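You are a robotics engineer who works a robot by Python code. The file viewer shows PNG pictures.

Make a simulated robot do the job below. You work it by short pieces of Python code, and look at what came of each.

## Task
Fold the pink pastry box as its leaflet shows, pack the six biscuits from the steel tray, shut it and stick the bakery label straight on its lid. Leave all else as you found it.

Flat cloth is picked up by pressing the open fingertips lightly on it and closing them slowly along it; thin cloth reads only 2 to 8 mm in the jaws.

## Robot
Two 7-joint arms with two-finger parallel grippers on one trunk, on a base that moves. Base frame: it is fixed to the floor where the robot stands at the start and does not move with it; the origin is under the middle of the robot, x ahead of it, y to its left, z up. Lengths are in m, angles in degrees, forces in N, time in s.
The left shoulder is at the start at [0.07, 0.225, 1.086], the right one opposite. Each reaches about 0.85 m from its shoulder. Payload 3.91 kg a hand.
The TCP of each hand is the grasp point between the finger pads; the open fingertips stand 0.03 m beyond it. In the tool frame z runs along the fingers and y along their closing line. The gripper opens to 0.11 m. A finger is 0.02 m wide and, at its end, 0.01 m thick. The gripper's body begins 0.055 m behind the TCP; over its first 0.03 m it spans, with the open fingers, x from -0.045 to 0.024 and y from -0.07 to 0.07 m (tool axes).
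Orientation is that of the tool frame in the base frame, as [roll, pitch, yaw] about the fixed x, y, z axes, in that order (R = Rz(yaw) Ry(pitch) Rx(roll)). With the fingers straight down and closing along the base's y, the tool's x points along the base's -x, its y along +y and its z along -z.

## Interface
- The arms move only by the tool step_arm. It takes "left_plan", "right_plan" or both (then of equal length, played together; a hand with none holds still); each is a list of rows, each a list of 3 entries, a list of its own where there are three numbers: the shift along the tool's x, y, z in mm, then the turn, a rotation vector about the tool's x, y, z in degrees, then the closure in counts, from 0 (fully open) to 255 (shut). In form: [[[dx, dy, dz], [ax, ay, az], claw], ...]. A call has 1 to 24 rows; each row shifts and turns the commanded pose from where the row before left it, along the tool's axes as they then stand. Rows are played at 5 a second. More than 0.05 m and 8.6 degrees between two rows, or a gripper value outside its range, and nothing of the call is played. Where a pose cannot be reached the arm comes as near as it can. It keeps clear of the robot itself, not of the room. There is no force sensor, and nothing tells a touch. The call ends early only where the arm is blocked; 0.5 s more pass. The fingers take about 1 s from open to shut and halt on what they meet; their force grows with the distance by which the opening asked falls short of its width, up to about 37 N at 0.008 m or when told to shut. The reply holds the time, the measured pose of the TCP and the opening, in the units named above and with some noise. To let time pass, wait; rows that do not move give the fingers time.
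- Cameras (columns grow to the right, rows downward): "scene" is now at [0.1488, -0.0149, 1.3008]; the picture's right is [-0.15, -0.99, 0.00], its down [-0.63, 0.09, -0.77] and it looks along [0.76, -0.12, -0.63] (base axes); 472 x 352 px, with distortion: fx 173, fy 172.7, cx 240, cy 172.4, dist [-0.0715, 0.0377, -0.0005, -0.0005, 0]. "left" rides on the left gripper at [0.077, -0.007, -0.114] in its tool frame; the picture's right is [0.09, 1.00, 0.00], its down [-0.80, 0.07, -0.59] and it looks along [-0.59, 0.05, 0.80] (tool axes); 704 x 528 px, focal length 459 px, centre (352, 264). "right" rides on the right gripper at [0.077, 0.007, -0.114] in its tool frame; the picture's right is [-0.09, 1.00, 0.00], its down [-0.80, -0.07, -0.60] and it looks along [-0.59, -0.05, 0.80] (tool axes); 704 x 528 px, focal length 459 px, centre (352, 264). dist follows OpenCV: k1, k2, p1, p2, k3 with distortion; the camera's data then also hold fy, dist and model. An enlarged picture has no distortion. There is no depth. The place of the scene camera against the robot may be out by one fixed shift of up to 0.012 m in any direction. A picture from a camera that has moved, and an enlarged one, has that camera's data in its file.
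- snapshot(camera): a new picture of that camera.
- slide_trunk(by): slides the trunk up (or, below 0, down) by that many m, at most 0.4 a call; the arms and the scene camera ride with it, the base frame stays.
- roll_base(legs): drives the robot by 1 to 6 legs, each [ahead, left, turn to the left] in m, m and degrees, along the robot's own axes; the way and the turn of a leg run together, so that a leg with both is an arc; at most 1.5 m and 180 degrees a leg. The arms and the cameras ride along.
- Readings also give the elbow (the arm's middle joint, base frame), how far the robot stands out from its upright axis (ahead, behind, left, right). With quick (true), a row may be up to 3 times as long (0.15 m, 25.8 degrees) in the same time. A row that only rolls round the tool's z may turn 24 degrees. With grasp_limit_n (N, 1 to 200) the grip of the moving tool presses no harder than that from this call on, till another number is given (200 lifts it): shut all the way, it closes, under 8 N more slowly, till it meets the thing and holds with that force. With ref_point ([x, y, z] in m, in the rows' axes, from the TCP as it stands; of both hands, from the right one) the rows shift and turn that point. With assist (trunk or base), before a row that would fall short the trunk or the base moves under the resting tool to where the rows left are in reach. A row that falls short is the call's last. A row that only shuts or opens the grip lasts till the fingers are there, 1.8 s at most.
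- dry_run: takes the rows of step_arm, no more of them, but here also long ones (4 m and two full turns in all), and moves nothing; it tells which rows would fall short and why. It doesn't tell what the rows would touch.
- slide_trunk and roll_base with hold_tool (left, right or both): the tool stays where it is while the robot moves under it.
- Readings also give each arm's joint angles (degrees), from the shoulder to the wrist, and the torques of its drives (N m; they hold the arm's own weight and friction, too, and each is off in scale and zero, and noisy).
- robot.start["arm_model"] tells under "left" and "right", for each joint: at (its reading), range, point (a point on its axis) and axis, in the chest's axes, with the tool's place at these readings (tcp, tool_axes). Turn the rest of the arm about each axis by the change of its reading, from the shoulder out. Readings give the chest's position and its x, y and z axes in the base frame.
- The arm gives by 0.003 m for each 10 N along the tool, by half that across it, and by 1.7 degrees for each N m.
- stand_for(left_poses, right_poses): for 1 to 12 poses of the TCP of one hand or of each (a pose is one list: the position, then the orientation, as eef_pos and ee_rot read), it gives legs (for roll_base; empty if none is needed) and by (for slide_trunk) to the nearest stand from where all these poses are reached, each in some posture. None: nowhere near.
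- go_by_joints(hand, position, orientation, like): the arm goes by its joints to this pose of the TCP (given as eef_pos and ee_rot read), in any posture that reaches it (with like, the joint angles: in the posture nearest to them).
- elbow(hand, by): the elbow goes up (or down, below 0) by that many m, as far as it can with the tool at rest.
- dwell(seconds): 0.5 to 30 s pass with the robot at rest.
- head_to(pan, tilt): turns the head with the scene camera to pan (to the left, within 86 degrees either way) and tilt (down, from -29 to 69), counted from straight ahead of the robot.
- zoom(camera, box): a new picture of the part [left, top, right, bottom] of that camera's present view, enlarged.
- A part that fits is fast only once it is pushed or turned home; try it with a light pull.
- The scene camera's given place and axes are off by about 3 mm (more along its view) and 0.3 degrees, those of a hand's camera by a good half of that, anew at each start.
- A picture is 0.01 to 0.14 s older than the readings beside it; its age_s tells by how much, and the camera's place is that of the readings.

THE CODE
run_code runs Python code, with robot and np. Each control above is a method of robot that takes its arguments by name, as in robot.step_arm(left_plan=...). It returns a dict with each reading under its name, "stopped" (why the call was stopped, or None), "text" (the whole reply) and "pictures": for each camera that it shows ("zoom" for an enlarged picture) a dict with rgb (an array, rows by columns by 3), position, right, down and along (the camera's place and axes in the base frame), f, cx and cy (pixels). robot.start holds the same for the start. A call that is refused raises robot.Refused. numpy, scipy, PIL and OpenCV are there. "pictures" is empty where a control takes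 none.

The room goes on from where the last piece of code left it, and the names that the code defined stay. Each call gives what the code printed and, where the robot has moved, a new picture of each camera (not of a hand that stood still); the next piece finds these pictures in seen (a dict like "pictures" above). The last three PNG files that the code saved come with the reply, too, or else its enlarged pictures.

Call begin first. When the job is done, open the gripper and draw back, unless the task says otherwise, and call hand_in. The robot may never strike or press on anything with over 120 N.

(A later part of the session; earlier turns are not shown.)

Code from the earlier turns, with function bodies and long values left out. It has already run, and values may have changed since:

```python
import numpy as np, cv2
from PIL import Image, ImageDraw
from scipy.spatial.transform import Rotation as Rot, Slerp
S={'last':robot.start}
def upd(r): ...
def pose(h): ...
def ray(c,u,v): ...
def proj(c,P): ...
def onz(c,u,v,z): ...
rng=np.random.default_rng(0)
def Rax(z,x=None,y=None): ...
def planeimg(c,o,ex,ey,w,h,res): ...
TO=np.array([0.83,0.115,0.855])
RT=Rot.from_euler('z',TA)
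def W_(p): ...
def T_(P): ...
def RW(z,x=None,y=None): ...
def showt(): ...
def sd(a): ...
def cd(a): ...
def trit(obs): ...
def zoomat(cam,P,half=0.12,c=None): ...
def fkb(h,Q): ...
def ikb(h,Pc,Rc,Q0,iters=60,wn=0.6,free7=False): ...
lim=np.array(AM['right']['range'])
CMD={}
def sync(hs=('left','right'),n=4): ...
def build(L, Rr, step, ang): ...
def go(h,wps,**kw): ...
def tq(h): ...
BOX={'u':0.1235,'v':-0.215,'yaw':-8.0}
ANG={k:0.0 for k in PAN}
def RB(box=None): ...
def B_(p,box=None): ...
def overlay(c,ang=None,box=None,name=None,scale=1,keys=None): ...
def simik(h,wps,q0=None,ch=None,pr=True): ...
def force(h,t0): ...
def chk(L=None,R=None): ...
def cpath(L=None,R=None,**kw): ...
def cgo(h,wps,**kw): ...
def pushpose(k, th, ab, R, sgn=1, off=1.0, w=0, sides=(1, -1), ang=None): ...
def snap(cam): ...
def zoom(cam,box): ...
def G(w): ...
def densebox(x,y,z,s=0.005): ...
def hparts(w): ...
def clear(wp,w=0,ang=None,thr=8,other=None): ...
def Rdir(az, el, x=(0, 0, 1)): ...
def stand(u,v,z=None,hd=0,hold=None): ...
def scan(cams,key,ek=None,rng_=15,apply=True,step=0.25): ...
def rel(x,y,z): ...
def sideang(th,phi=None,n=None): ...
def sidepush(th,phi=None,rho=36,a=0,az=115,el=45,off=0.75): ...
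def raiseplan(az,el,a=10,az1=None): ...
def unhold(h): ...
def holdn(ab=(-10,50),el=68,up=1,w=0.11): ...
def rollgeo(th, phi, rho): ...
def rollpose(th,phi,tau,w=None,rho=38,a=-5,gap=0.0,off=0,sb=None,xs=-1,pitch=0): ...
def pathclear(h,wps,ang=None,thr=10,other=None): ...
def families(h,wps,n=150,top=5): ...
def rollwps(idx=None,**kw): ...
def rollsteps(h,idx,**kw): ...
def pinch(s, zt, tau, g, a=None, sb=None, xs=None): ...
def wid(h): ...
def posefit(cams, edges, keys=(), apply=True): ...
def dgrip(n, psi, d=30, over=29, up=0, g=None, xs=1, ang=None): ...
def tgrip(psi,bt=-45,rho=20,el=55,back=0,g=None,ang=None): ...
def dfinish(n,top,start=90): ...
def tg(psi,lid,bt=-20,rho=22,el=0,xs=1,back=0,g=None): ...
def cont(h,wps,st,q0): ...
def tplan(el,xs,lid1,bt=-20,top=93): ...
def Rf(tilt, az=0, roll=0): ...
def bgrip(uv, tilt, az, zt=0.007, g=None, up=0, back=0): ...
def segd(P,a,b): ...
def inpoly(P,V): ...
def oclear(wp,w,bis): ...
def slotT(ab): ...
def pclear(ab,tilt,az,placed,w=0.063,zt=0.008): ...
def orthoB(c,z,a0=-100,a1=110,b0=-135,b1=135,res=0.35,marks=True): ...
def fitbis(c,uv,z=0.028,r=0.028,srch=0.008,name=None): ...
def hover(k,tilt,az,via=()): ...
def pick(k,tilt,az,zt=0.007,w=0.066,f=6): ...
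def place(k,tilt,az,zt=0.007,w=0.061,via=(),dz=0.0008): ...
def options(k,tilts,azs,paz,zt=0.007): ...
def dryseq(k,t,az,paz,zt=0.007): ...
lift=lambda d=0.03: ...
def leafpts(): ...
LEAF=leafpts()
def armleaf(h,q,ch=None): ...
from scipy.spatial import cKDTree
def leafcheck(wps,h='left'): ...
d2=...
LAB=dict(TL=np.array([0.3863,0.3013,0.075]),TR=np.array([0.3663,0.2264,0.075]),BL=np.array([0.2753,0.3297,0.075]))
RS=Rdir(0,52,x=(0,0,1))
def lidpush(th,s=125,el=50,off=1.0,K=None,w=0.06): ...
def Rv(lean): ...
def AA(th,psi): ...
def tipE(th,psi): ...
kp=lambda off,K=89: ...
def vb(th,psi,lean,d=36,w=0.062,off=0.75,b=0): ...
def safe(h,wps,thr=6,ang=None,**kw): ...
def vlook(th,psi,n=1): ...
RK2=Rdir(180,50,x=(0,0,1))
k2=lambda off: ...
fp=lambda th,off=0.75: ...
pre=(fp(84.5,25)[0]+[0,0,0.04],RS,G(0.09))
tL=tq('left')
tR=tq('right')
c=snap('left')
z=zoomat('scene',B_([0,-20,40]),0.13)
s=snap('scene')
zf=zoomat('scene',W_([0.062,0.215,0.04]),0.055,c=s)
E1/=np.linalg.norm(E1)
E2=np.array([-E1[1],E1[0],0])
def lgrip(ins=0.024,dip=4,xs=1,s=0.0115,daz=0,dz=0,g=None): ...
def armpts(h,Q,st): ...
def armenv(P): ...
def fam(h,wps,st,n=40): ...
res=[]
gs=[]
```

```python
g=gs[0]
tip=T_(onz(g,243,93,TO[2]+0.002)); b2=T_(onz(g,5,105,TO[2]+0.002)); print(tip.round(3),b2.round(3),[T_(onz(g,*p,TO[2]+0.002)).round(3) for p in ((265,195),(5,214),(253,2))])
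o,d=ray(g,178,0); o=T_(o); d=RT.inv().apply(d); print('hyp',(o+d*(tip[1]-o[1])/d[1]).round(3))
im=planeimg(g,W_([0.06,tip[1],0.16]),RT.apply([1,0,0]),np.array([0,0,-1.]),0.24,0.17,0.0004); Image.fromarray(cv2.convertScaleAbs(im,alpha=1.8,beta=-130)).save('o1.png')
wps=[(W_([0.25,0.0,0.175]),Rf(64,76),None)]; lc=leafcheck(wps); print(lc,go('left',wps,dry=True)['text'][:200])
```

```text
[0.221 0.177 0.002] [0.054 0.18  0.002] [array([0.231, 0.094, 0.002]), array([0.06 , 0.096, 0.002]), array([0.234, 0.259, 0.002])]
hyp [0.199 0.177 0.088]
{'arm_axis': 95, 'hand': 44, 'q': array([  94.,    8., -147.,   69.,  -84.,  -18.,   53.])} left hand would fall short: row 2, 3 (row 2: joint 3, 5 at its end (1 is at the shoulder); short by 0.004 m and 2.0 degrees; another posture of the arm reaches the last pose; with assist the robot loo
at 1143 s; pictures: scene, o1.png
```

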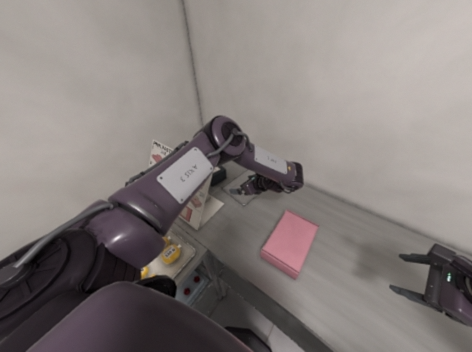

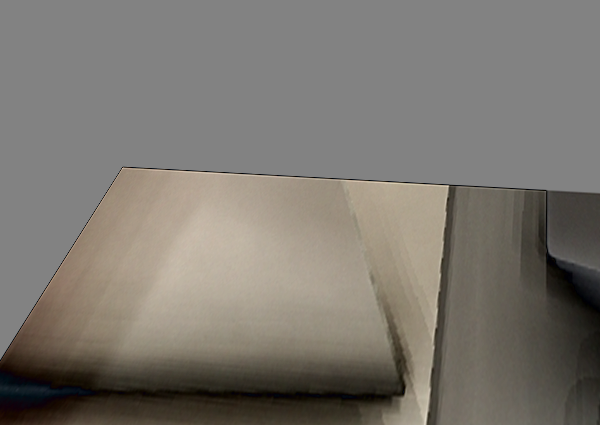

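```python
def leafpts():
    out=[]; v=np.linspace(0.090,0.51,85)
    for t in np.linspace(0,1,60): out.append(np.c_[np.full(len(v),0.041+0.149*t),v,np.full(len(v),0.267*t)])
    for vv in (0.175,0.179,0.42):
        for z in np.arange(0,0.223,0.004):
            u=np.linspace(0.041+0.562*z,0.222-0.25*z,30); out.append(np.c_[u,np.full(30,vv),np.full(30,z)])
    U,V=np.meshgrid(np.linspace(0.041,0.233,30),np.linspace(0.093,0.3,30)); out.append(np.c_[U.ravel(),V.ravel(),np.full(U.size,0.003)])
    return np.vstack(out)
LEAF=leafpts(); LT=cKDTree(LEAF)
def lbox(r1,r2,rz,st=0.003):
    P=densebox(r1,r2,rz,st); return np.array([LAB['BR'][0],LAB['BR'][1],0])+P[:,:1]*E1+P[:,1:2]*E2+P[:,2:]*np.array([0,0,1.])
DT=cKDTree(np.vstack([lbox((0.038,0.148),(-0.021,0.099),(0,0.0735)),lbox((0.027,0.038),(-0.011,0.089),(0.069,0.074),0.001)]))
def hp2(w):
    d=hparts(w); d['body']=np.vstack([densebox((-0.027,0.032),(-0.06,0.06),(-0.115,-0.055),0.004),densebox((-0.046,-0.027),(-0.027,0.027),(-0.115,-0.055),0.004)]); return d
def lclear(wp,w):
    out={}
    for n,Q in hp2(w).items():
        P=T_(wp[1].apply(Q)+wp[0])
        for m,d in (('leaf',LT.query(P)[0].min()),('disp',DT.query(P)[0].min()),('z',P[:,2].min())):
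            if d<0.02: out[n+':'+m]=round(float(d*1000),1)
    return out
for daz,s in ((5,0.011),(10,0.009),(14,0.008),(18,0.007)):
    print(daz,s,lclear(lgrip(daz=daz,s=s,ins=0.024),0.016))
res=[]
for st in [(-0.30,v,z,hd) for v in (-0.32,-0.40,-0.48) for z in (0.30,0.36,0.42) for hd in (-30,-15,0,15)]:
    mm,tr=fam('left',[lgrip(daz=13,s=0.008,ins=-0.05),lgrip(daz=13,s=0.008),lgrip(daz=13,s=0.05,dz=0.09)],st,n=30); best=None
    for j in np.where(mm>6)[0]:
        P=armpts('left',tr[1][j],st)[0]; env=armenv(P); sc=min(mm[j]*4,env[0],env[1]*1.1)
        if best is None or sc>best[0]: best=(round(sc),st,round(mm[j]),env,tr[1][j].round(0),P[3].round(2))
    if best: res.append(best)
for r in sorted(res,key=lambda r:-r[0])[:14]: print(*r)
```

```text
5 0.011 {'body:leaf': 2.0, 'f+:disp': 4.1, 'f-:disp': 10.8}
10 0.009 {'body:leaf': 6.0, 'f+:disp': 3.7, 'f-:disp': 11.4}
14 0.008 {'body:leaf': 10.8, 'f+:disp': 3.0, 'f-:disp': 11.3}
18 0.007 {'body:leaf': 15.5, 'f+:disp': 2.1, 'f-:disp': 11.1}
87 (-0.3, -0.4, 0.3, -30) 25 (87, 89) [54. 15. 96. 80. 14. 17. 38.] [ 0.12 -0.27  0.13]
87 (-0.3, -0.4, 0.3, -15) 23 (87, 81) [39.  9. 54. 68. 50. 11. 66.] [ 0.03 -0.19  0.08]
87 (-0.3, -0.4, 0.36, -30) 26 (87, 89) [46. 16. 97. 71. 17. 21. 48.] [ 0.1  -0.25  0.16]
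87 (-0.3, -0.4, 0.36, -15) 23 (87, 90) [38. 10. 58. 59. 48. 17. 73.] [ 0.02 -0.18  0.14]
87 (-0.3, -0.4, 0.42, -30) 29 (87, 90) [32. 19. 84. 56. 35. 23. 71.] [ 0.06 -0.21  0.19]
87 (-0.3, -0.4, 0.42, -15) 23 (87, 90) [40. 12. 66. 47. 43. 28. 76.] [ 0.03 -0.17  0.21]
87 (-0.3, -0.48, 0.3, -30) 39 (87, 89) [50. 30. 99. 64. 13. 17. 39.] [ 0.12 -0.27  0.14]
87 (-0.3, -0.48, 0.3, -15) 24 (87, 89) [61. 15. 92. 60.  9. 25. 32.] [ 0.09 -0.25  0.16]
87 (-0.3, -0.48, 0.3, 0) 25 (87, 90) [57. 14. 47. 34. 48. 23. 72.] [ 0.02 -0.17  0.16]
87 (-0.3, -0.48, 0.36, -30) 22 (87, 90) [ -16.   83.  -24.   48.  -39.  -66. -104.] [ 0.02 -0.06  0.31]
87 (-0.3, -0.48, 0.36, -15) 27 (87, 89) [55. 18. 93. 50.  9. 31. 39.] [ 0.07 -0.23  0.2 ]
87 (-0.3, -0.48, 0.36, 0) 22 (87, 90) [  68.   41. -103.   24.  -32.  -66. -120.] [-0.01 -0.07  0.27]
87 (-0.3, -0.48, 0.42, -30) 35 (87, 89) [34. 36. 99. 37. 21. 30. 61.] [ 0.08 -0.22  0.23]
87 (-0.3, -0.48, 0.42, -15) 30 (87, 89) [49. 25. 94. 32. 11. 40. 46.] [ 0.05 -0.19  0.25]
at 1143 s; pictures: none, as the robot has not moved
```

```python
wL=[(W_([0.29,-0.05,0.20]),Rf(45,55),G(0.03))]; print(leafcheck(wL))
cpath(L=wL,R=[(W_([0.19,-0.66,0.37]),RW([0.55,0.2,-0.8],x=[0,1,0.3]),G(0.0))])
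stand(-0.305,-0.48,z=0.38,hd=-18,hold='left'); upd(robot.head_to(pan=45,tilt=35)); showt(); r=S['last']; print(T_(r['left_elbow']),T_(r['right_elbow']))
LG=dict(daz=13,s=0.008)
for d in (0.0,):
    wps=[lgrip(ins=-0.11,dz=0.07,dip=25,**LG),lgrip(ins=-0.07,dz=0.01,**LG),lgrip(ins=0.024,**LG),lgrip(daz=13,s=0.05,dz=0.09)]
    print(go('left',wps,dry=True)['text'][:300]); simik('left',wps)
```

```text
{'arm_axis': 159, 'hand': 123, 'q': array([  96.,   26., -121.,   81.,  -80.,  -33.,   24.])}
left T [ 0.2909 -0.0508  0.2007] x [0.41 0.58 0.7 ] y [ 0.82 -0.57  0.  ] z [ 0.4   0.57 -0.71] w 0.03 q [133.2, 84.6, -138.2, 102.5, -83.0, -42.1, -1.3]
right T [ 0.0785 -0.9364  0.2702] x [0.31 0.92 0.25] y [ 0.75 -0.4   0.53] z [ 0.59  0.02 -0.81] w 0.0 q [102.1, 84.8, -89.5, 120.3, -65.6, -2.7, -138.2]
t 1156.0 chestT [-0.2997 -0.4831  0.4235] hdg -53.6
[-0.0385 -0.0203  0.4416] [-0.3539 -1.0172  0.4327]
left hand would fall short: row 1, 2 (row 1: joint 3, 5 at its end (1 is at the shoulder); short by 0.16 m and 69.0 degrees; another posture of the arm reaches the last pose; with assist the robot looks for a place from which the rows are in reach)
left [0.263 0.126 0.209] [ 120.   71. -147.   70.  -84.  -45.  -70.] err 0.0054 mg 0 elb [ 0.01 -0.05  0.46]
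left [0.263 0.152 0.093] [ 53.  63. -87.  46. -64. -77. -83.] err 0.0000 mg 20 elb [ 0.03 -0.08  0.33]
left [0.266 0.246 0.076] [  47.   59.  -89.   25.  -30.  -62. -111.] err 0.0000 mg 23 elb [ 0.03 -0.09  0.31]
left [0.306 0.236 0.166] [  64.   67.  -95.   36.  -38.  -67. -114.] err 0.0000 mg 34 elb [ 0.03 -0.07  0.36]
at 1156 s; pictures: scene, right, left
```

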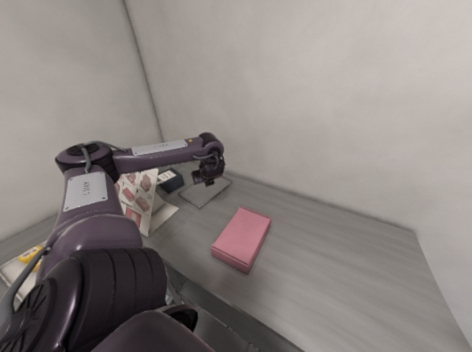

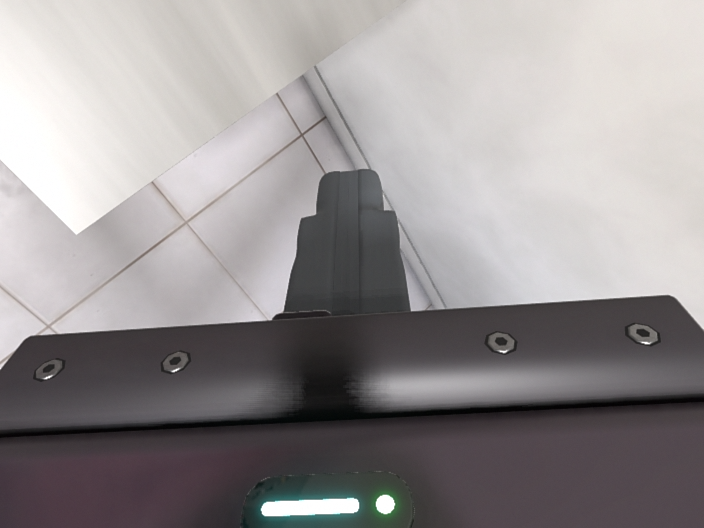

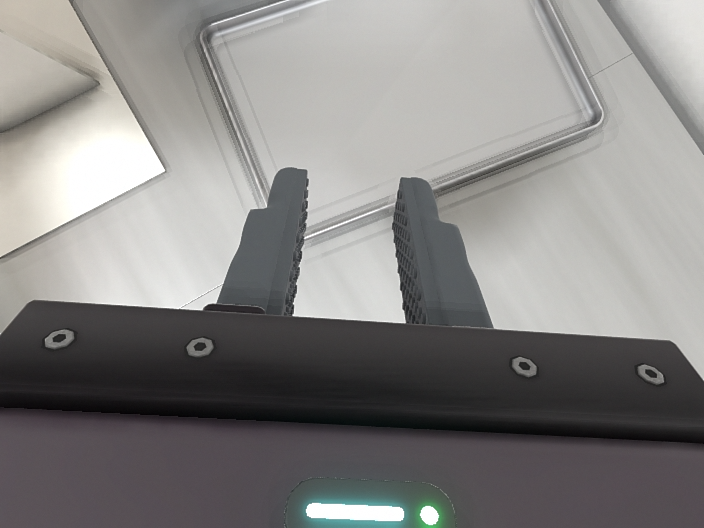

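```python
r=upd(robot.elbow(hand='left',by=-0.12)); sync(n=2); showt(); print(T_(r['left_elbow']))
W1=[(W_([0.29,0.03,0.17]),RW([0.35,0.8,-0.45],x=[1,0,0.4]),None),lgrip(ins=-0.11,dz=0.03,dip=12,**LG),lgrip(ins=-0.07,dz=0.005,**LG)]
wps=W1+[lgrip(ins=0.024,**LG),lgrip(daz=13,s=0.05,dz=0.09)]
print(go('left',wps,dry=True)['text'][:300]); simik('left',wps)
```

```text
left T [ 0.2909 -0.0508  0.2007] x [0.41 0.58 0.7 ] y [ 0.82 -0.57  0.  ] z [ 0.4   0.57 -0.71] w 0.03 q [133.2, 84.6, -138.2, 102.5, -83.0, -42.1, -1.3]
right T [ 0.0784 -0.9363  0.2702] x [0.31 0.92 0.25] y [ 0.75 -0.4   0.53] z [ 0.59  0.02 -0.81] w 0.0 q [102.1, 84.8, -89.5, 120.3, -65.6, -2.7, -138.2]
t 1157.5 chestT [-0.2997 -0.4831  0.4235] hdg -53.6
[-0.0385 -0.0203  0.4416]
every row is in reach
left [0.29 0.03 0.17] [ 76.  83. -92.  91. -78. -65. -56.] err 0.0000 mg 6 elb [-0.03 -0.02  0.41]
left [0.263 0.115 0.137] [ 39.  68. -51.  60. -84. -88. -79.] err 0.0001 mg 0 elb [-0.   -0.06  0.33]
left [0.263 0.152 0.088] [ 44.  66. -74.  51. -52. -83. -96.] err 0.0000 mg 32 elb [ 0.01 -0.07  0.33]
left [0.266 0.246 0.076] [  46.   60.  -88.   26.  -29.  -63. -112.] err 0.0000 mg 24 elb [ 0.02 -0.09  0.31]
left [0.306 0.236 0.166] [  63.   67.  -95.   36.  -38.  -67. -115.] err 0.0000 mg 34 elb [ 0.03 -0.07  0.36]
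at 1157 s; pictures: scene
```

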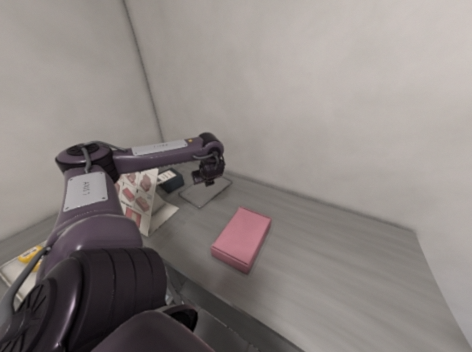

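```python
def lpath(wps,w=0.03):
    hs,rows,poses=build(wps,None,0.02,10); out={}
    for p,R,g in poses['left']:
        for k,v in lclear((p,R),w).items(): out[k]=min(v,out.get(k,99))
    return out
pc=lpath(W1); print(pc,leafcheck(W1),pathclear('left',W1,thr=30))
assert min(list(pc.values())+[99])>10
cgo('left',W1[:2],step=0.02,ang=5); showt(); print(T_(S['last']['left_elbow']))
cgo('left',W1[2:],step=0.012,ang=3); upd(robot.dwell(seconds=0.6)); showt(); print(T_(S['last']['left_elbow']),armleaf('left',S['last']['left_joint angles']))
h1=snap('left'); z=zoomat('scene',W_([0.27,0.17,0.07]),0.16)
```

```text
{} {'arm_axis': 66, 'hand': 31, 'q': array([ 54.,  62., -89.,  45., -63., -76., -82.])} {}
left T [0.262  0.1173 0.1362] x [ 1.   -0.02  0.  ] y [-0.   -0.21 -0.98] z [ 0.02  0.98 -0.21] w 0.03 q [91.9, 57.7, -143.9, 60.5, -83.8, -43.9, -51.2]
right T [ 0.0785 -0.9363  0.2702] x [0.31 0.92 0.25] y [ 0.75 -0.4   0.53] z [ 0.59  0.02 -0.81] w 0.0 q [103.5, 85.0, -91.5, 120.5, -65.0, -2.9, -138.3]
t 1162.1 chestT [-0.3003 -0.4832  0.4253] hdg -53.6
[ 0.0706 -0.1069  0.4168]
left T [0.2628 0.1519 0.0881] x [ 1.   -0.02 -0.  ] y [-0.   -0.07 -1.  ] z [ 0.02  1.   -0.07] w 0.03 q [69.2, 50.7, -132.9, 38.2, -74.9, -46.9, -57.2]
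right T [ 0.0786 -0.9362  0.2702] x [0.31 0.92 0.25] y [ 0.75 -0.4   0.53] z [ 0.59  0.02 -0.81] w 0.0 q [103.7, 85.0, -91.3, 120.5, -65.3, -2.7, -138.2]
t 1164.4 chestT [-0.2994 -0.484   0.424 ] hdg -53.6
[ 0.0728 -0.1323  0.3395] [261, 196, 165, 124, 63]
at 1164 s; pictures: scene, left, 1454_zoom.png
```

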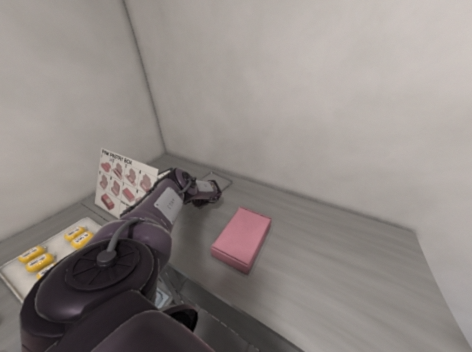

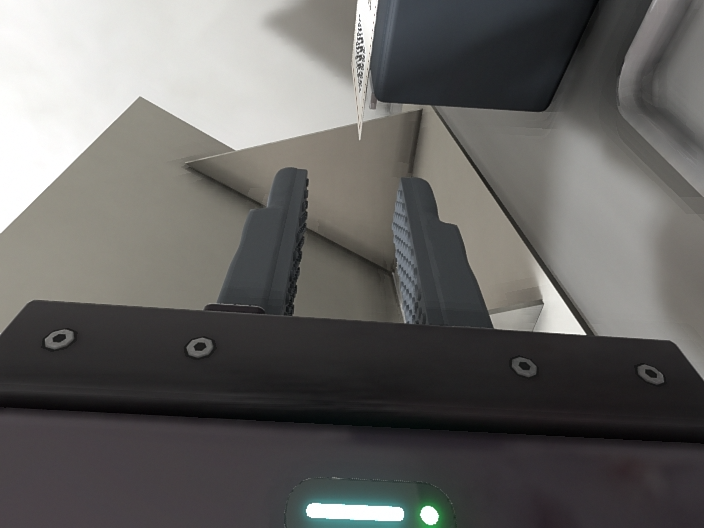

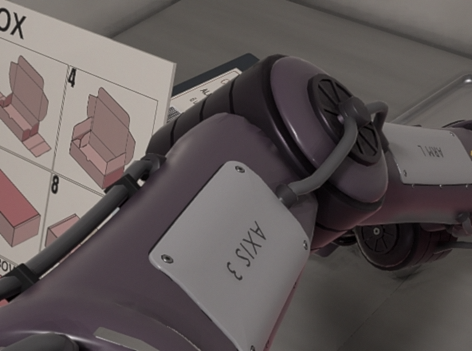

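```python
print('BR',trit([(d2,90,163),(h1,360,140)]), 'model px',proj(h1,W_(LAB['BR'])).round(1),proj(h1,W_(LAB['BL'])).round(1))
print('gusset tip',trit([(gs[0],243,93),(h1,543,303)]))
im=h1['rgb'].copy()
for zz in np.arange(0,0.2,0.01):
    x,y=proj(h1,W_([0.221-0.25*zz,0.177,zz]))[0]; cv2.circle(im,(int(x),int(y)),2,(255,0,0),-1)
for e in np.arange(-0.011,0.09,0.02):
    x,y=proj(h1,W_(LAB['BR']+0.027*E1+e*E2-[0,0,0.003]))[0]; cv2.circle(im,(int(x),int(y)),1,(0,255,0),-1)
Image.fromarray(im).save('o1.png'); zz=zoom('left',[280,10,470,153]); Image.fromarray(zz['rgb']).save('o2.png')
```

```text
BR (array([0.2561, 0.2564, 0.0741]), [0.0006, 0.0006]) model px [[358.  143.7]] [[350.3  65.8]]
gusset tip (array([0.2208, 0.177 , 0.0012]), [0.0007, 0.0007])
at 1164 s; pictures: o1.png, o2.png
```

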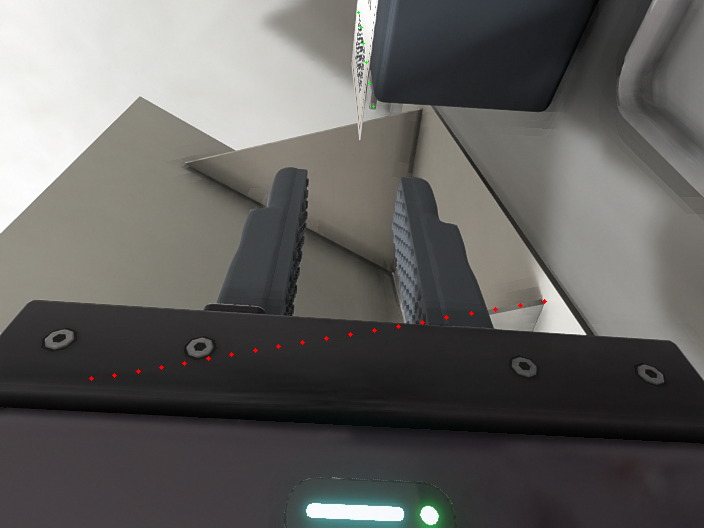

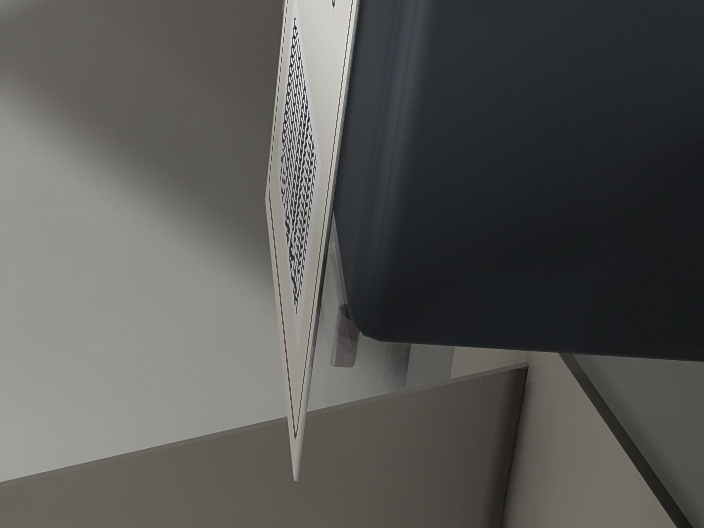

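```python
LAB['BR']=np.array([0.2558,0.2558,0.0742]); LG=dict(daz=13,s=0.0075,dip=2.5)
wps=[lgrip(ins=-0.05,g=G(0.016),**LG),lgrip(ins=0.0,**LG),lgrip(ins=0.026,**LG)]
print(lpath(wps,0.016)); chk(L=wps+[lgrip(daz=13,s=0.05,dz=0.09,dip=2.5)])
go('left',wps[:1],step=0.01); upd(robot.dwell(seconds=0.8)); tL=tq('left')
go('left',wps[1:2],step=0.008); upd(robot.dwell(seconds=0.5)); Image.fromarray(zoom('left',[230,20,490,215])['rgb']).save('o1.png')
go('left',wps[2:],step=0.005); upd(robot.dwell(seconds=0.5)); showt(); print(force('left',tL))
Image.fromarray(zoom('left',[230,80,490,275])['rgb']).save('o2.png')
```

```text
{'body:leaf': 8.6, 'body:z': 17.4, 'f+:disp': 3.7, 'f-:disp': 10.0}
left T [0.2649 0.2486 0.0748] x [ 1.   -0.02 -0.  ] y [-0.   -0.05 -1.  ] z [ 0.02  1.   -0.05] w 0.0159 q [48.9, 49.8, -102.6, 9.6, -37.7, -51.4, -99.8]
right T [ 0.0786 -0.9359  0.2704] x [0.31 0.92 0.25] y [ 0.75 -0.4   0.53] z [ 0.59  0.02 -0.81] w 0.0 q [103.6, 85.0, -91.4, 120.4, -65.1, -2.8, -138.3]
t 1171.4 chestT [-0.2994 -0.4839  0.4251] hdg -53.6
[ -4.3 -16.1   4.3]
at 1171 s; pictures: scene, left, o1.png, o2.png
```

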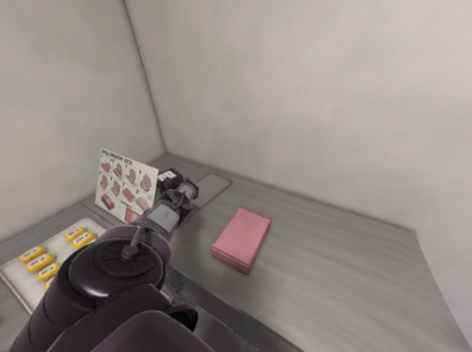

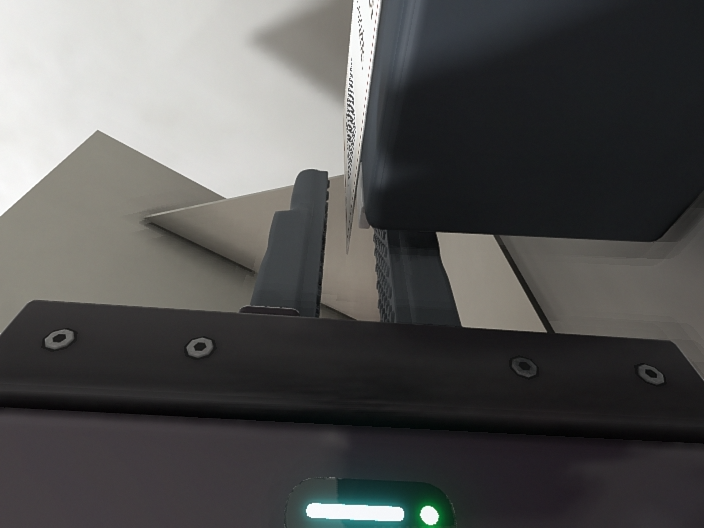

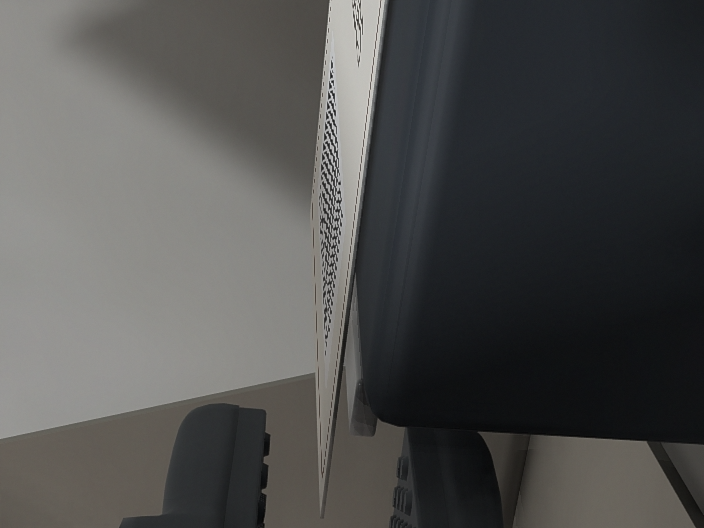

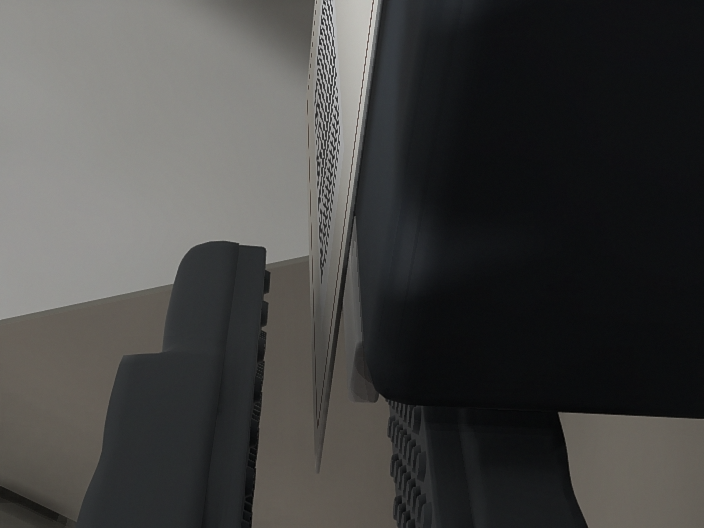

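```python
p0=CMD['left'][0]+[0,0,0.0007]; R0=CMD['left'][1]
go('left',[(p0,None,None)]); go('left',[(None,None,255)],grasp_limit_n=30); upd(robot.dwell(seconds=0.6)); print('w',wid('left'))
Image.fromarray(snap('left')['rgb']).save('o1.png'); tL=tq('left')
e1w=RT.apply(E1); e2w=RT.apply(E2); PIN=p0+R0.apply([0,0,0.0165])
def peel(de,dz,rot):
    # pinch point moved along the label and up; hand turned about the label's width axis (label end pointing down by rot)
    Rr=Rot.from_rotvec(e2w*np.radians(rot))*R0
    return (PIN+e1w*de+[0,0,dz]-Rr.apply([0,0,0.0165]),Rr,None)
print(RT.inv().apply(Rot.from_rotvec(e2w*np.radians(10)).apply(e1w)).round(2))
cgo('left',[peel(0.001,0.008,6)],step=0.002,ang=2); upd(robot.dwell(seconds=0.6)); print(wid('left'),force('left',tL)); showt()
Image.fromarray(zoom('left',[180,0,520,255])['rgb']).save('o2.png')
```

```text
w 0.0
[ 0.95 -0.24 -0.17]
0.0 [0.1 0.4 0.9]
left T [0.2657 0.2475 0.0832] x [ 1.   -0.02 -0.09] y [-0.09 -0.02 -1.  ] z [ 0.02  1.   -0.02] w 0.0 q [49.1, 54.2, -98.0, 17.0, -35.2, -58.7, -108.5]
right T [ 0.0783 -0.9363  0.2702] x [0.31 0.92 0.25] y [ 0.75 -0.4   0.53] z [ 0.59  0.02 -0.81] w 0.0 q [103.5, 85.0, -91.5, 120.4, -64.9, -2.9, -138.3]
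t 1175.2 chestT [-0.3    -0.4824  0.4254] hdg -53.6
at 1175 s; pictures: scene, left, o1.png, o2.png
```

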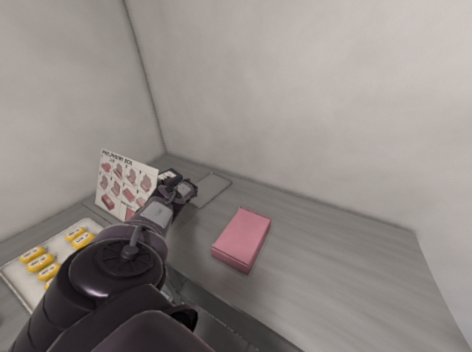

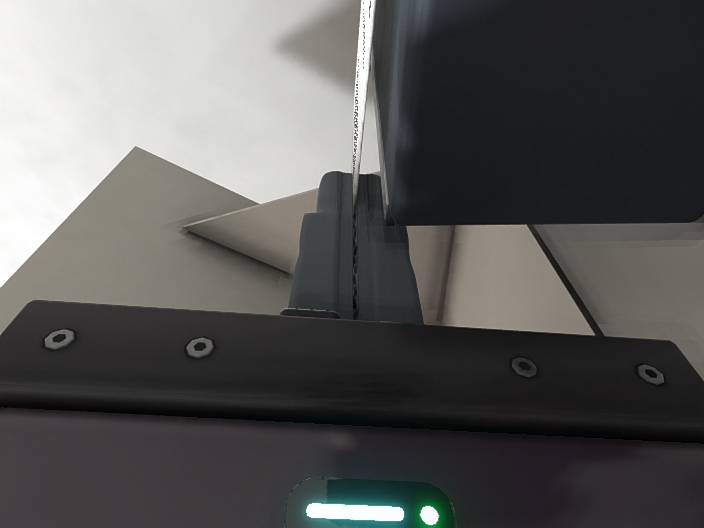

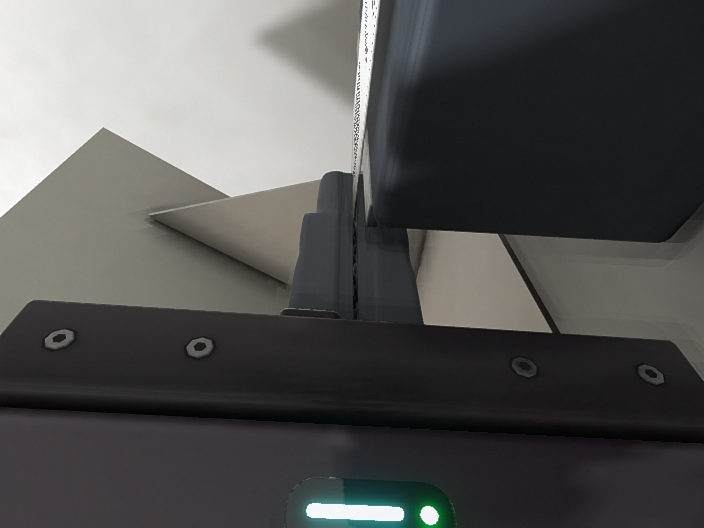

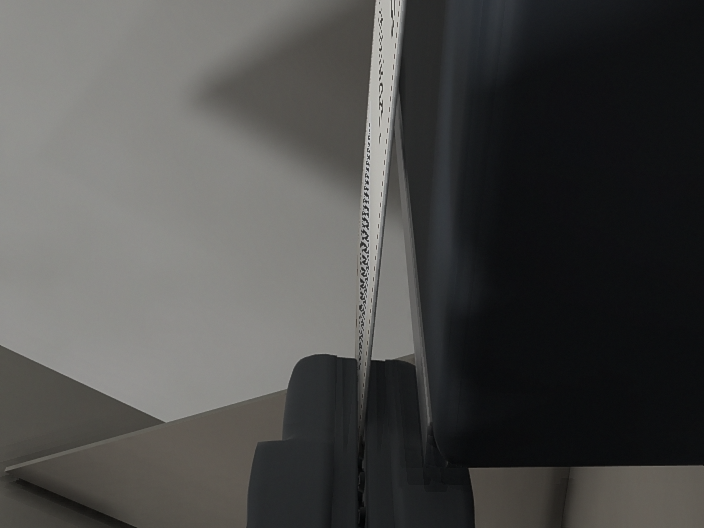

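```python
print(lclear(peel(0.004,0.025,14),0.001),lclear(peel(0.008,0.045,18),0.001))
cgo('left',[peel(0.004,0.025,14)],step=0.003,ang=2); upd(robot.dwell(seconds=0.6)); print(wid('left'),force('left',tL)); Image.fromarray(snap('left')['rgb']).save('o1.png')
cgo('left',[peel(0.007,0.04,16)],step=0.003,ang=2); upd(robot.dwell(seconds=0.6)); print(wid('left'),force('left',tL)); showt()
z=zoomat('scene',W_([0.32,0.27,0.09]),0.09); Image.fromarray(cv2.resize(z['rgb'],None,fx=1.6,fy=1.6,interpolation=cv2.INTER_CUBIC)).save('o2.png')
```

```text
{'body:leaf': 15.4, 'f+:disp': 9.7} {}
0.0 [ 1.5  1.7 -1.2]
0.0 [ 2.   4.  -3.9]
left T [0.2731 0.2467 0.1161] x [ 0.96 -0.01 -0.26] y [-0.26  0.03 -0.96] z [0.02 1.   0.02] w 0.0 q [55.5, 57.6, -105.1, 23.1, -42.0, -60.6, -112.9]
right T [ 0.0786 -0.9359  0.2704] x [0.31 0.92 0.25] y [ 0.75 -0.4   0.53] z [ 0.59  0.02 -0.81] w 0.0 q [103.5, 85.0, -91.5, 120.4, -64.9, -2.9, -138.3]
t 1179.8 chestT [-0.2994 -0.4825  0.4263] hdg -53.6
at 1180 s; pictures: scene, left, o1.png, o2.png
```

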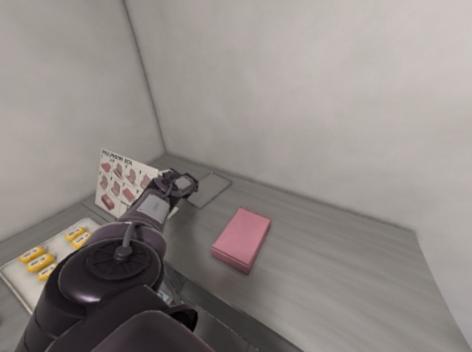

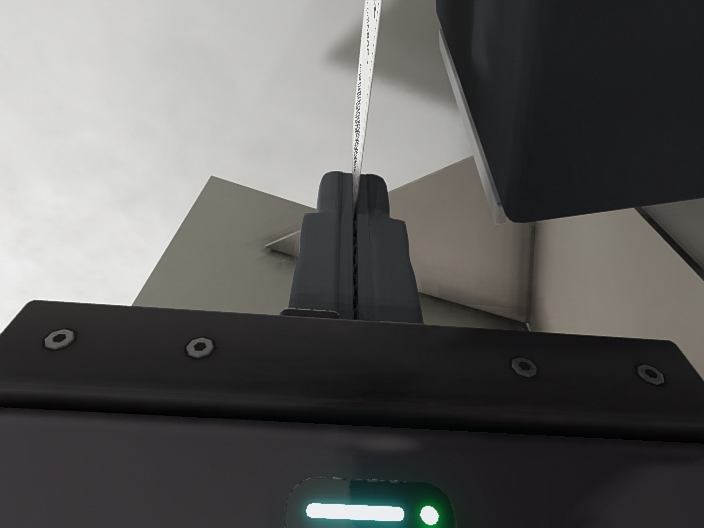

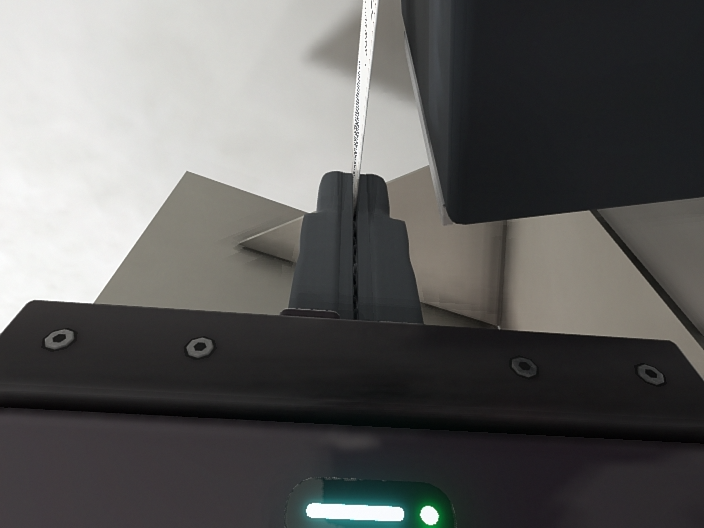

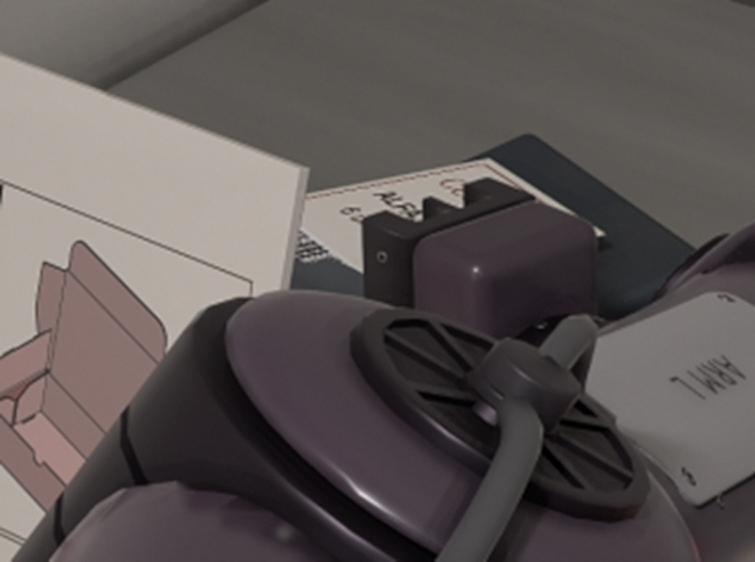

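```python
cgo('left',[peel(0.012,0.06,14)],step=0.005,ang=2); upd(robot.dwell(seconds=0.5)); Image.fromarray(snap('left')['rgb']).save('o1.png')
w1=peel(0.03,0.075,6); w2=(w1[0]+RT.apply([0.0,-0.10,0.0]),w1[1],None)
Rr=Rot.from_euler('z',-35,degrees=True)*w1[1]; w3=(W_([0.30,0.0,0.16]),Rr,None)
wps=[w1,w2,w3]; pc=lpath(wps,0.001); print(pc,pathclear('left',wps,thr=25),go('left',wps,dry=True)['text'][:200])
assert min(list(pc.values())+[99])>10
cgo('left',wps,step=0.012,ang=3); upd(robot.dwell(seconds=0.6)); showt(); print(T_(S['last']['left_elbow']))
z=zoomat('scene',CMD['left'][0]+RT.apply([0.04,0.02,0]),0.1); Image.fromarray(cv2.resize(z['rgb'],None,fx=1.6,fy=1.6,interpolation=cv2.INTER_CUBIC)).save('o2.png')
```

```text
{} {} every row is in reach
left T [ 0.2975 -0.0018  0.1624] x [ 0.8  -0.59 -0.1 ] y [-0.1   0.04 -0.99] z [ 0.59  0.81 -0.02] w 0.0 q [91.5, 73.3, -130.0, 92.2, -70.7, -89.6, -76.5]
right T [ 0.0787 -0.9364  0.27  ] x [0.31 0.92 0.25] y [ 0.75 -0.4   0.53] z [ 0.59  0.02 -0.81] w 0.0 q [103.5, 84.9, -91.5, 120.4, -64.9, -2.9, -138.3]
t 1188.2 chestT [-0.3003 -0.4829  0.4268] hdg -53.6
[ 0.0097 -0.0519  0.4162]
at 1188 s; pictures: scene, left, o1.png, o2.png
```

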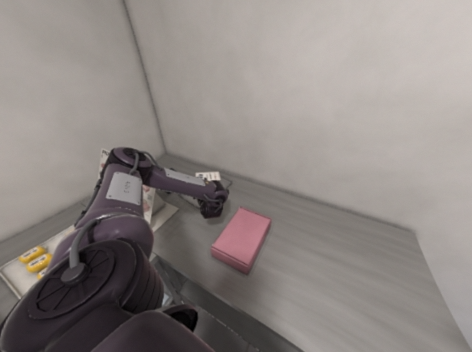

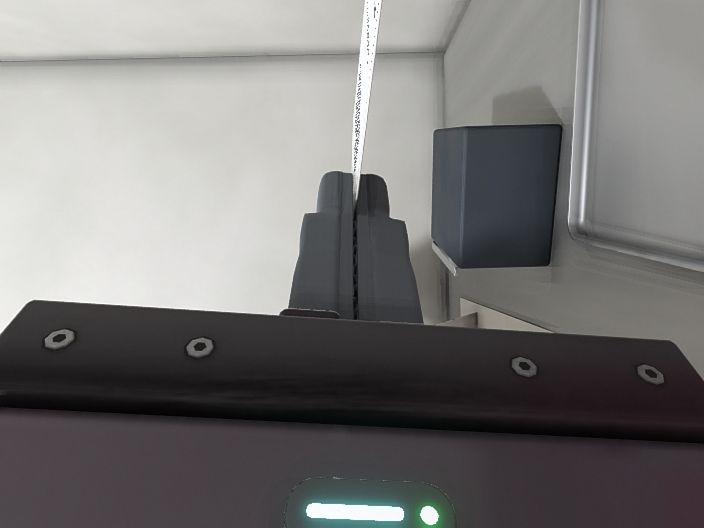

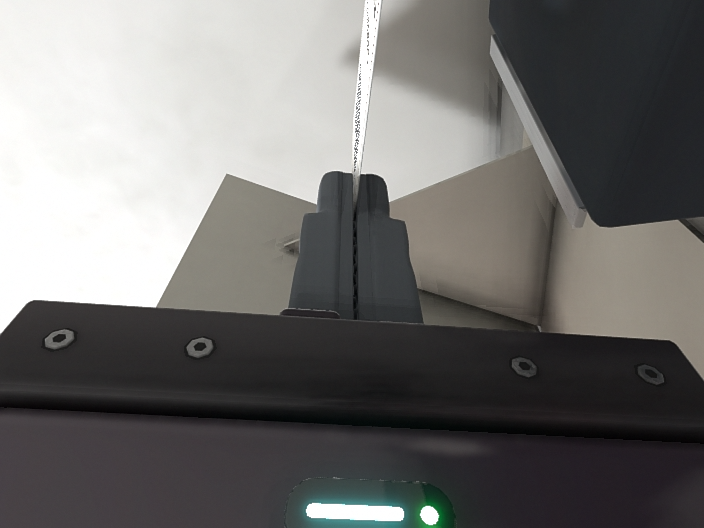

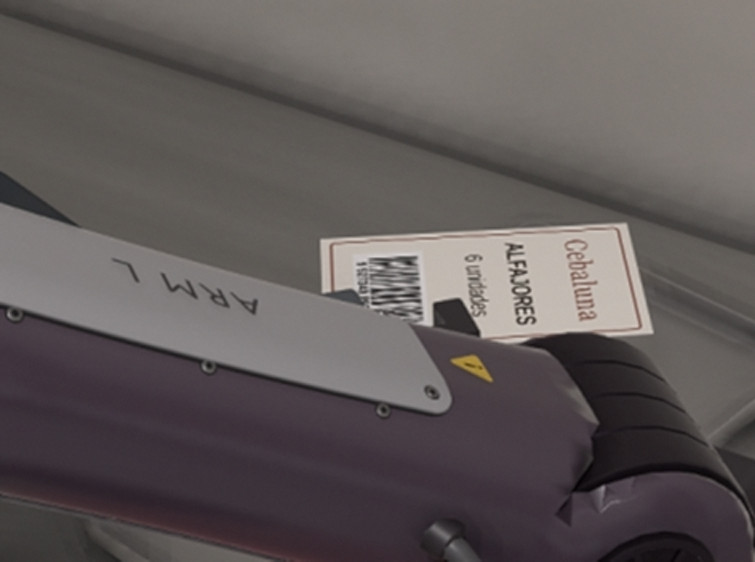

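```python
LW,LH=0.0775,0.1146
# label frame: origin centre, X toward its top, Y toward its left, Z face normal
def labframe_pick():
    c=LAB['BR']+E1*LH/2+E2*LW/2; Rl=RT*Rot.from_matrix(np.c_[E1,E2,[0,0,1]])
    Rd=lgrip(ins=0.026,daz=13,s=0.0075,dip=0)
    return Rd[1].inv().apply(W_(c)-Rd[0]),Rd[1].inv()*Rl
LinL=labframe_pick()
CORN={'TL':(LH/2,LW/2),'TR':(LH/2,-LW/2),'BL':(-LH/2,LW/2),'BR':(-LH/2,-LW/2)}
def labworld(h,Lin,pr=None):
    p,R=pr or pose(h); return p+R.apply(Lin[0]),R*Lin[1]
def labcorn(F): return {k:F[0]+F[1].apply([x,y,0]) for k,(x,y) in CORN.items()}
F=labworld('left',LinL); print({k:(proj(z,P)[0]*1.6).round(0) for k,P in labcorn(F).items()})
def handfor(F,Lin,g=None):
    R=F[1]*Lin[1].inv(); return (F[0]-R.apply(Lin[0]),R,g)
def Rin(ins=0.013,xs=1,off=0):
    R=Rax([-1,0,0],x=[0,xs,0]); p=np.array([LH/2-ins+0.0305,off,0]); return (R.inv().apply(-p),R.inv())
def LF(pt,az,pitch=0): return (W_(pt),RT*Rot.from_euler('z',az,degrees=True)*Rot.from_euler('y',pitch,degrees=True))
def placeF(rho=7.0,gap=0.0,zl=0.0588):
    R=RB()*Rot.from_euler('y',-rho,degrees=True); edge=B_([-57.3,-20,zl*1000+gap*1000]); return (edge+R.apply([LH/2,0,0]),R)
qL=S['last']['left_joint angles']; qR=S['last']['right_joint angles']; res=[]
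for st in [(-0.33,v,z,hd) for v in (-0.36,-0.44) for z in (0.40,0.47) for hd in (0,)]:
  for xs in (1,-1):
    mP=cont('right',[handfor(placeF(gap=0.06),Rin(xs=xs)),handfor(placeF(),Rin(xs=xs)),handfor(placeF(),Rin(-0.04,xs=xs))],st,[qR,[90,40,-110,80,-40,0,0],[60,40,-90,80,-30,30,100],[60,40,-90,80,-30,30,-100]])
    print(st,xs,'place',mP[0],mP[2])
    for pt,az in (((0.30,-0.30,0.20),-100),((0.36,-0.30,0.22),-105),((0.34,-0.33,0.22),-120)):
        Fh=LF(pt,az); mL=cont('left',[handfor(Fh,LinL)],st,[qL]); mR=cont('right',[handfor(Fh,Rin(-0.05,xs=xs)),handfor(Fh,Rin(xs=xs))],st,[mP[1]])
        print('    ',pt,az,mL[0],mL[1],mR[0],mR[2])
```

```text
{'TL': array([616., 222.]), 'TR': array([645., 335.]), 'BL': array([307., 240.]), 'BR': array([312., 359.])}
(-0.33, -0.36, 0.4, 0) 1 place 58 [ 56.  41. -85.  74. -16.  52. -43.]
     (0.3, -0.3, 0.2) -100 8 [ 108.   12. -139.  106.  -56.  -84.  -77.] 60 [ 61.  37. -75.  72. -12.  45. -30.]
     (0.36, -0.3, 0.22) -105 0 [ 106.   24. -147.   99.   32.  -67. -159.] 54 [ 65.  31. -74.  62. -12.  44. -28.]
     (0.34, -0.33, 0.22) -120 0 [ 103.   29. -146.   98.   45.  -48. -172.] 49 [ 54.  44. -70.  88.  -2.  20. -26.]
(-0.33, -0.36, 0.4, 0) -1 place 31 [ 43.  34. -54.  68. -53.  44. 110.]
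     (0.3, -0.3, 0.2) -100 8 [ 108.   12. -139.  106.  -56.  -84.  -77.] 29 [ 47.  25. -38.  65. -54.  34. 118.]
     (0.36, -0.3, 0.22) -105 0 [ 106.   24. -147.   99.   32.  -67. -159.] 28 [ 54.  19. -38.  53. -54.  32. 117.]
     (0.34, -0.33, 0.22) -120 0 [ 103.   29. -146.   98.   45.  -48. -172.] 31 [ 29.  17. -13.  82. -51.   6. 117.]
(-0.33, -0.36, 0.47, 0) 1 place 50 [ 52.  33. -88.  60. -13.  58. -48.]
     (0.3, -0.3, 0.2) -100 3 [  98.    6. -144.   96.  -57.  -87.  -69.] 54 [ 56.  31. -77.  62. -10.  50. -36.]
     (0.36, -0.3, 0.22) -105 0 [  92.   21. -147.   88.   48.  -65. -172.] 48 [ 60.  25. -76.  52. -10.  50. -33.]
     (0.34, -0.33, 0.22) -120 -10 [  97.   -2. -147.   93.  -84.  -96.  -37.] 57 [ 48.  39. -70.  79.   0.  26. -32.]
(-0.33, -0.36, 0.47, 0) -1 place 34 [ 45.  27. -65.  52. -50.  52. 102.]
     (0.3, -0.3, 0.2) -100 3 [  98.    6. -144.   96.  -57.  -87.  -69.] 31 [ 47.  23. -46.  54. -51.  42. 111.]
     (0.36, -0.3, 0.22) -105 0 [  92.   21. -147.   88.   48.  -65. -172.] 31 [ 55.  17. -46.  40. -51.  42. 110.]
     (0.34, -0.33, 0.22) -120 -10 [  97.   -2. -147.   93.  -84.  -96.  -37.] 36 [ 27.  18. -18.  74. -47.  14. 111.]
(-0.33, -0.44, 0.4, 0) 1 place 47 [ 56.  32. -85.  73. -14.  45. -42.]
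     (0.3, -0.3, 0.2) -100 -3 [ 108.   13. -147.  108.  -80.  -87.  -45.] 50 [ 61.  27. -76.  69. -11.  38. -31.]
     (0.36, -0.3, 0.22) -105 -2 [ 104.   38. -147.  100.   42.  -55. -172.] 44 [ 65.  21. -75.  59. -11.  38. -29.]
     (0.34, -0.33, 0.22) -120 -12 [ 106.    8. -147.  103.  -84.  -96.  -38.] 49 [ 55.  33. -71.  85.  -2.  13. -29.]
(-0.33, -0.44, 0.4, 0) -1 place 32 [ 41.  24. -51.  66. -52.  35. 110.]
     (0.3, -0.3, 0.2) -100 -3 [ 108.   13. -147.  108.  -80.  -87.  -45.] 29 [ 47.  14. -37.  62. -53.  26. 116.]
     (0.36, -0.3, 0.22) -105 -2 [ 104.   38. -147.  100.   42.  -55. -172.] 29 [ 55.   9. -36.  49. -52.  25. 114.]
     (0.34, -0.33, 0.22) -120 -12 [ 106.    8. -147.  103.  -84.  -96.  -38.] 31 [ 30.   8. -18.  80. -45.  -0. 114.]
(-0.33, -0.44, 0.47, 0) 1 place 40 [ 52.  25. -88.  58. -12.  51. -47.]
     (0.3, -0.3, 0.2) -100 -3 [  95.   10. -147.   96.  -84.  -93.  -38.] 45 [ 57.  22. -77.  59. -10.  44. -36.]
     (0.36, -0.3, 0.22) -105 -9 [ 106.   12. -147.   98.  -51.  -86.  -73.] 39 [ 61.  16. -77.  48.  -9.  44. -34.]
     (0.34, -0.33, 0.22) -120 -12 [  95.    7. -147.   95.  -84. -102.  -38.] 52 [ 49.  29. -72.  76.   1.  19. -34.]
(-0.33, -0.44, 0.47, 0) -1 place 34 [ 44.  18. -61.  50. -49.  44. 103.]
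     (0.3, -0.3, 0.2) -100 -3 [  95.   10. -147.   96.  -84.  -93.  -38.] 32 [ 47.  13. -44.  50. -49.  34. 110.]
     (0.36, -0.3, 0.22) -105 -9 [ 106.   12. -147.   98.  -51.  -86.  -73.] 30 [ 56.   7. -45.  36. -48.  36. 109.]
     (0.34, -0.33, 0.22) -120 -12 [  95.    7. -147.   95.  -84. -102.  -38.] 33 [ 29.  10. -23.  72. -41.   8. 108.]
at 1188 s; pictures: none, as the robot has not moved
```

```python
for st in [(-0.33,-0.36,0.42,0),(-0.38,-0.34,0.42,0)]:
    mP=cont('right',[handfor(placeF(gap=0.06),Rin()),handfor(placeF(),Rin())],st,[[56,41,-85,74,-16,52,-43]])
    for pt,az in (((0.30,-0.22,0.18),-70),((0.30,-0.24,0.18),-80),((0.27,-0.22,0.18),-80),((0.33,-0.25,0.18),-85),((0.27,-0.25,0.18),-65),((0.33,-0.22,0.16),-75)):
        Fh=LF(pt,az); mL=cont('left',[handfor(Fh,LinL)],st,[qL]); mR=cont('right',[handfor(Fh,Rin(-0.05)),handfor(Fh,Rin())],st,[mP[1]])
        print(st,pt,az,mL[0],mL[1],mR[0],mR[2],clear(handfor(Fh,Rin()),0.02,other=(handfor(Fh,LinL),0.0)))
```

```text
(-0.33, -0.36, 0.42, 0) (0.3, -0.22, 0.18) -70 5 [  73.   30. -104.   99.  -39. -110. -120.] -7 [ 71.   2. -96.  22.   0.  88. -20.] {'hands': 85.0}
(-0.33, -0.36, 0.42, 0) (0.3, -0.24, 0.18) -80 12 [  80.   29. -111.  101.  -50. -103. -105.] -2 [ 69.  -2. -94.   9.  -0.  88. -22.] {'hands': 85.0}
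(-0.33, -0.36, 0.42, 0) (0.27, -0.22, 0.18) -80 8 [  80.   34. -113.  108.  -49. -107. -106.] 32 [ 69.  10. -88.  36. -20.  73. -39.] {'hands': 85.0}
(-0.33, -0.36, 0.42, 0) (0.33, -0.25, 0.18) -85 22 [  89.   22. -122.   95.  -57.  -93.  -91.] -2 [ 69.   1. -92.  13.   0.  82. -21.] {'hands': 85.0}
(-0.33, -0.36, 0.42, 0) (0.27, -0.25, 0.18) -65 -3 [  78.   26. -113.  101.  -10. -115. -141.] -7 [ 71.   4. -98.  22.   0.  95. -21.] {'hands': 85.0}
(-0.33, -0.36, 0.42, 0) (0.33, -0.22, 0.16) -75 14 [  78.   26. -111.   91.  -51. -101. -103.] -8 [ 69.   3. -95.  22.   0.  83. -21.] {'hands': 85.0}
(-0.38, -0.34, 0.42, 0) (0.3, -0.22, 0.18) -70 11 [  74.   22. -102.   85.  -47. -104. -114.] -10 [ 71.  -5. -96.   4.   0.  97. -19.] {'hands': 85.0}
(-0.38, -0.34, 0.42, 0) (0.3, -0.24, 0.18) -80 20 [  83.   20. -114.   88.  -54.  -95. -100.] -6 [ 70.  -4. -93.   2.   0.  92. -20.] {'hands': 85.0}
(-0.38, -0.34, 0.42, 0) (0.27, -0.22, 0.18) -80 15 [  82.   27. -113.   96.  -53. -100. -102.] -3 [ 70.   5. -93.  22.   0.  82. -21.] {'hands': 85.0}
(-0.38, -0.34, 0.42, 0) (0.33, -0.25, 0.18) -85 19 [  93.   14. -128.   84.  -47.  -83.  -96.] -6 [ 70.  -3. -92.   2.   0.  89. -20.] {'hands': 85.0}
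(-0.38, -0.34, 0.42, 0) (0.27, -0.25, 0.18) -65 2 [  69.   18.  -98.   86.  -34. -113. -127.] -10 [ 71.  -5. -98.   2.   0. 104. -20.] {'hands': 85.0}
(-0.38, -0.34, 0.42, 0) (0.33, -0.22, 0.16) -75 23 [  81.   16. -115.   77.  -53.  -92.  -98.] -11 [ 70.  -4. -95.   4.   0.  91. -20.] {'hands': 85.0}
at 1188 s; pictures: none, as the robot has not moved
```

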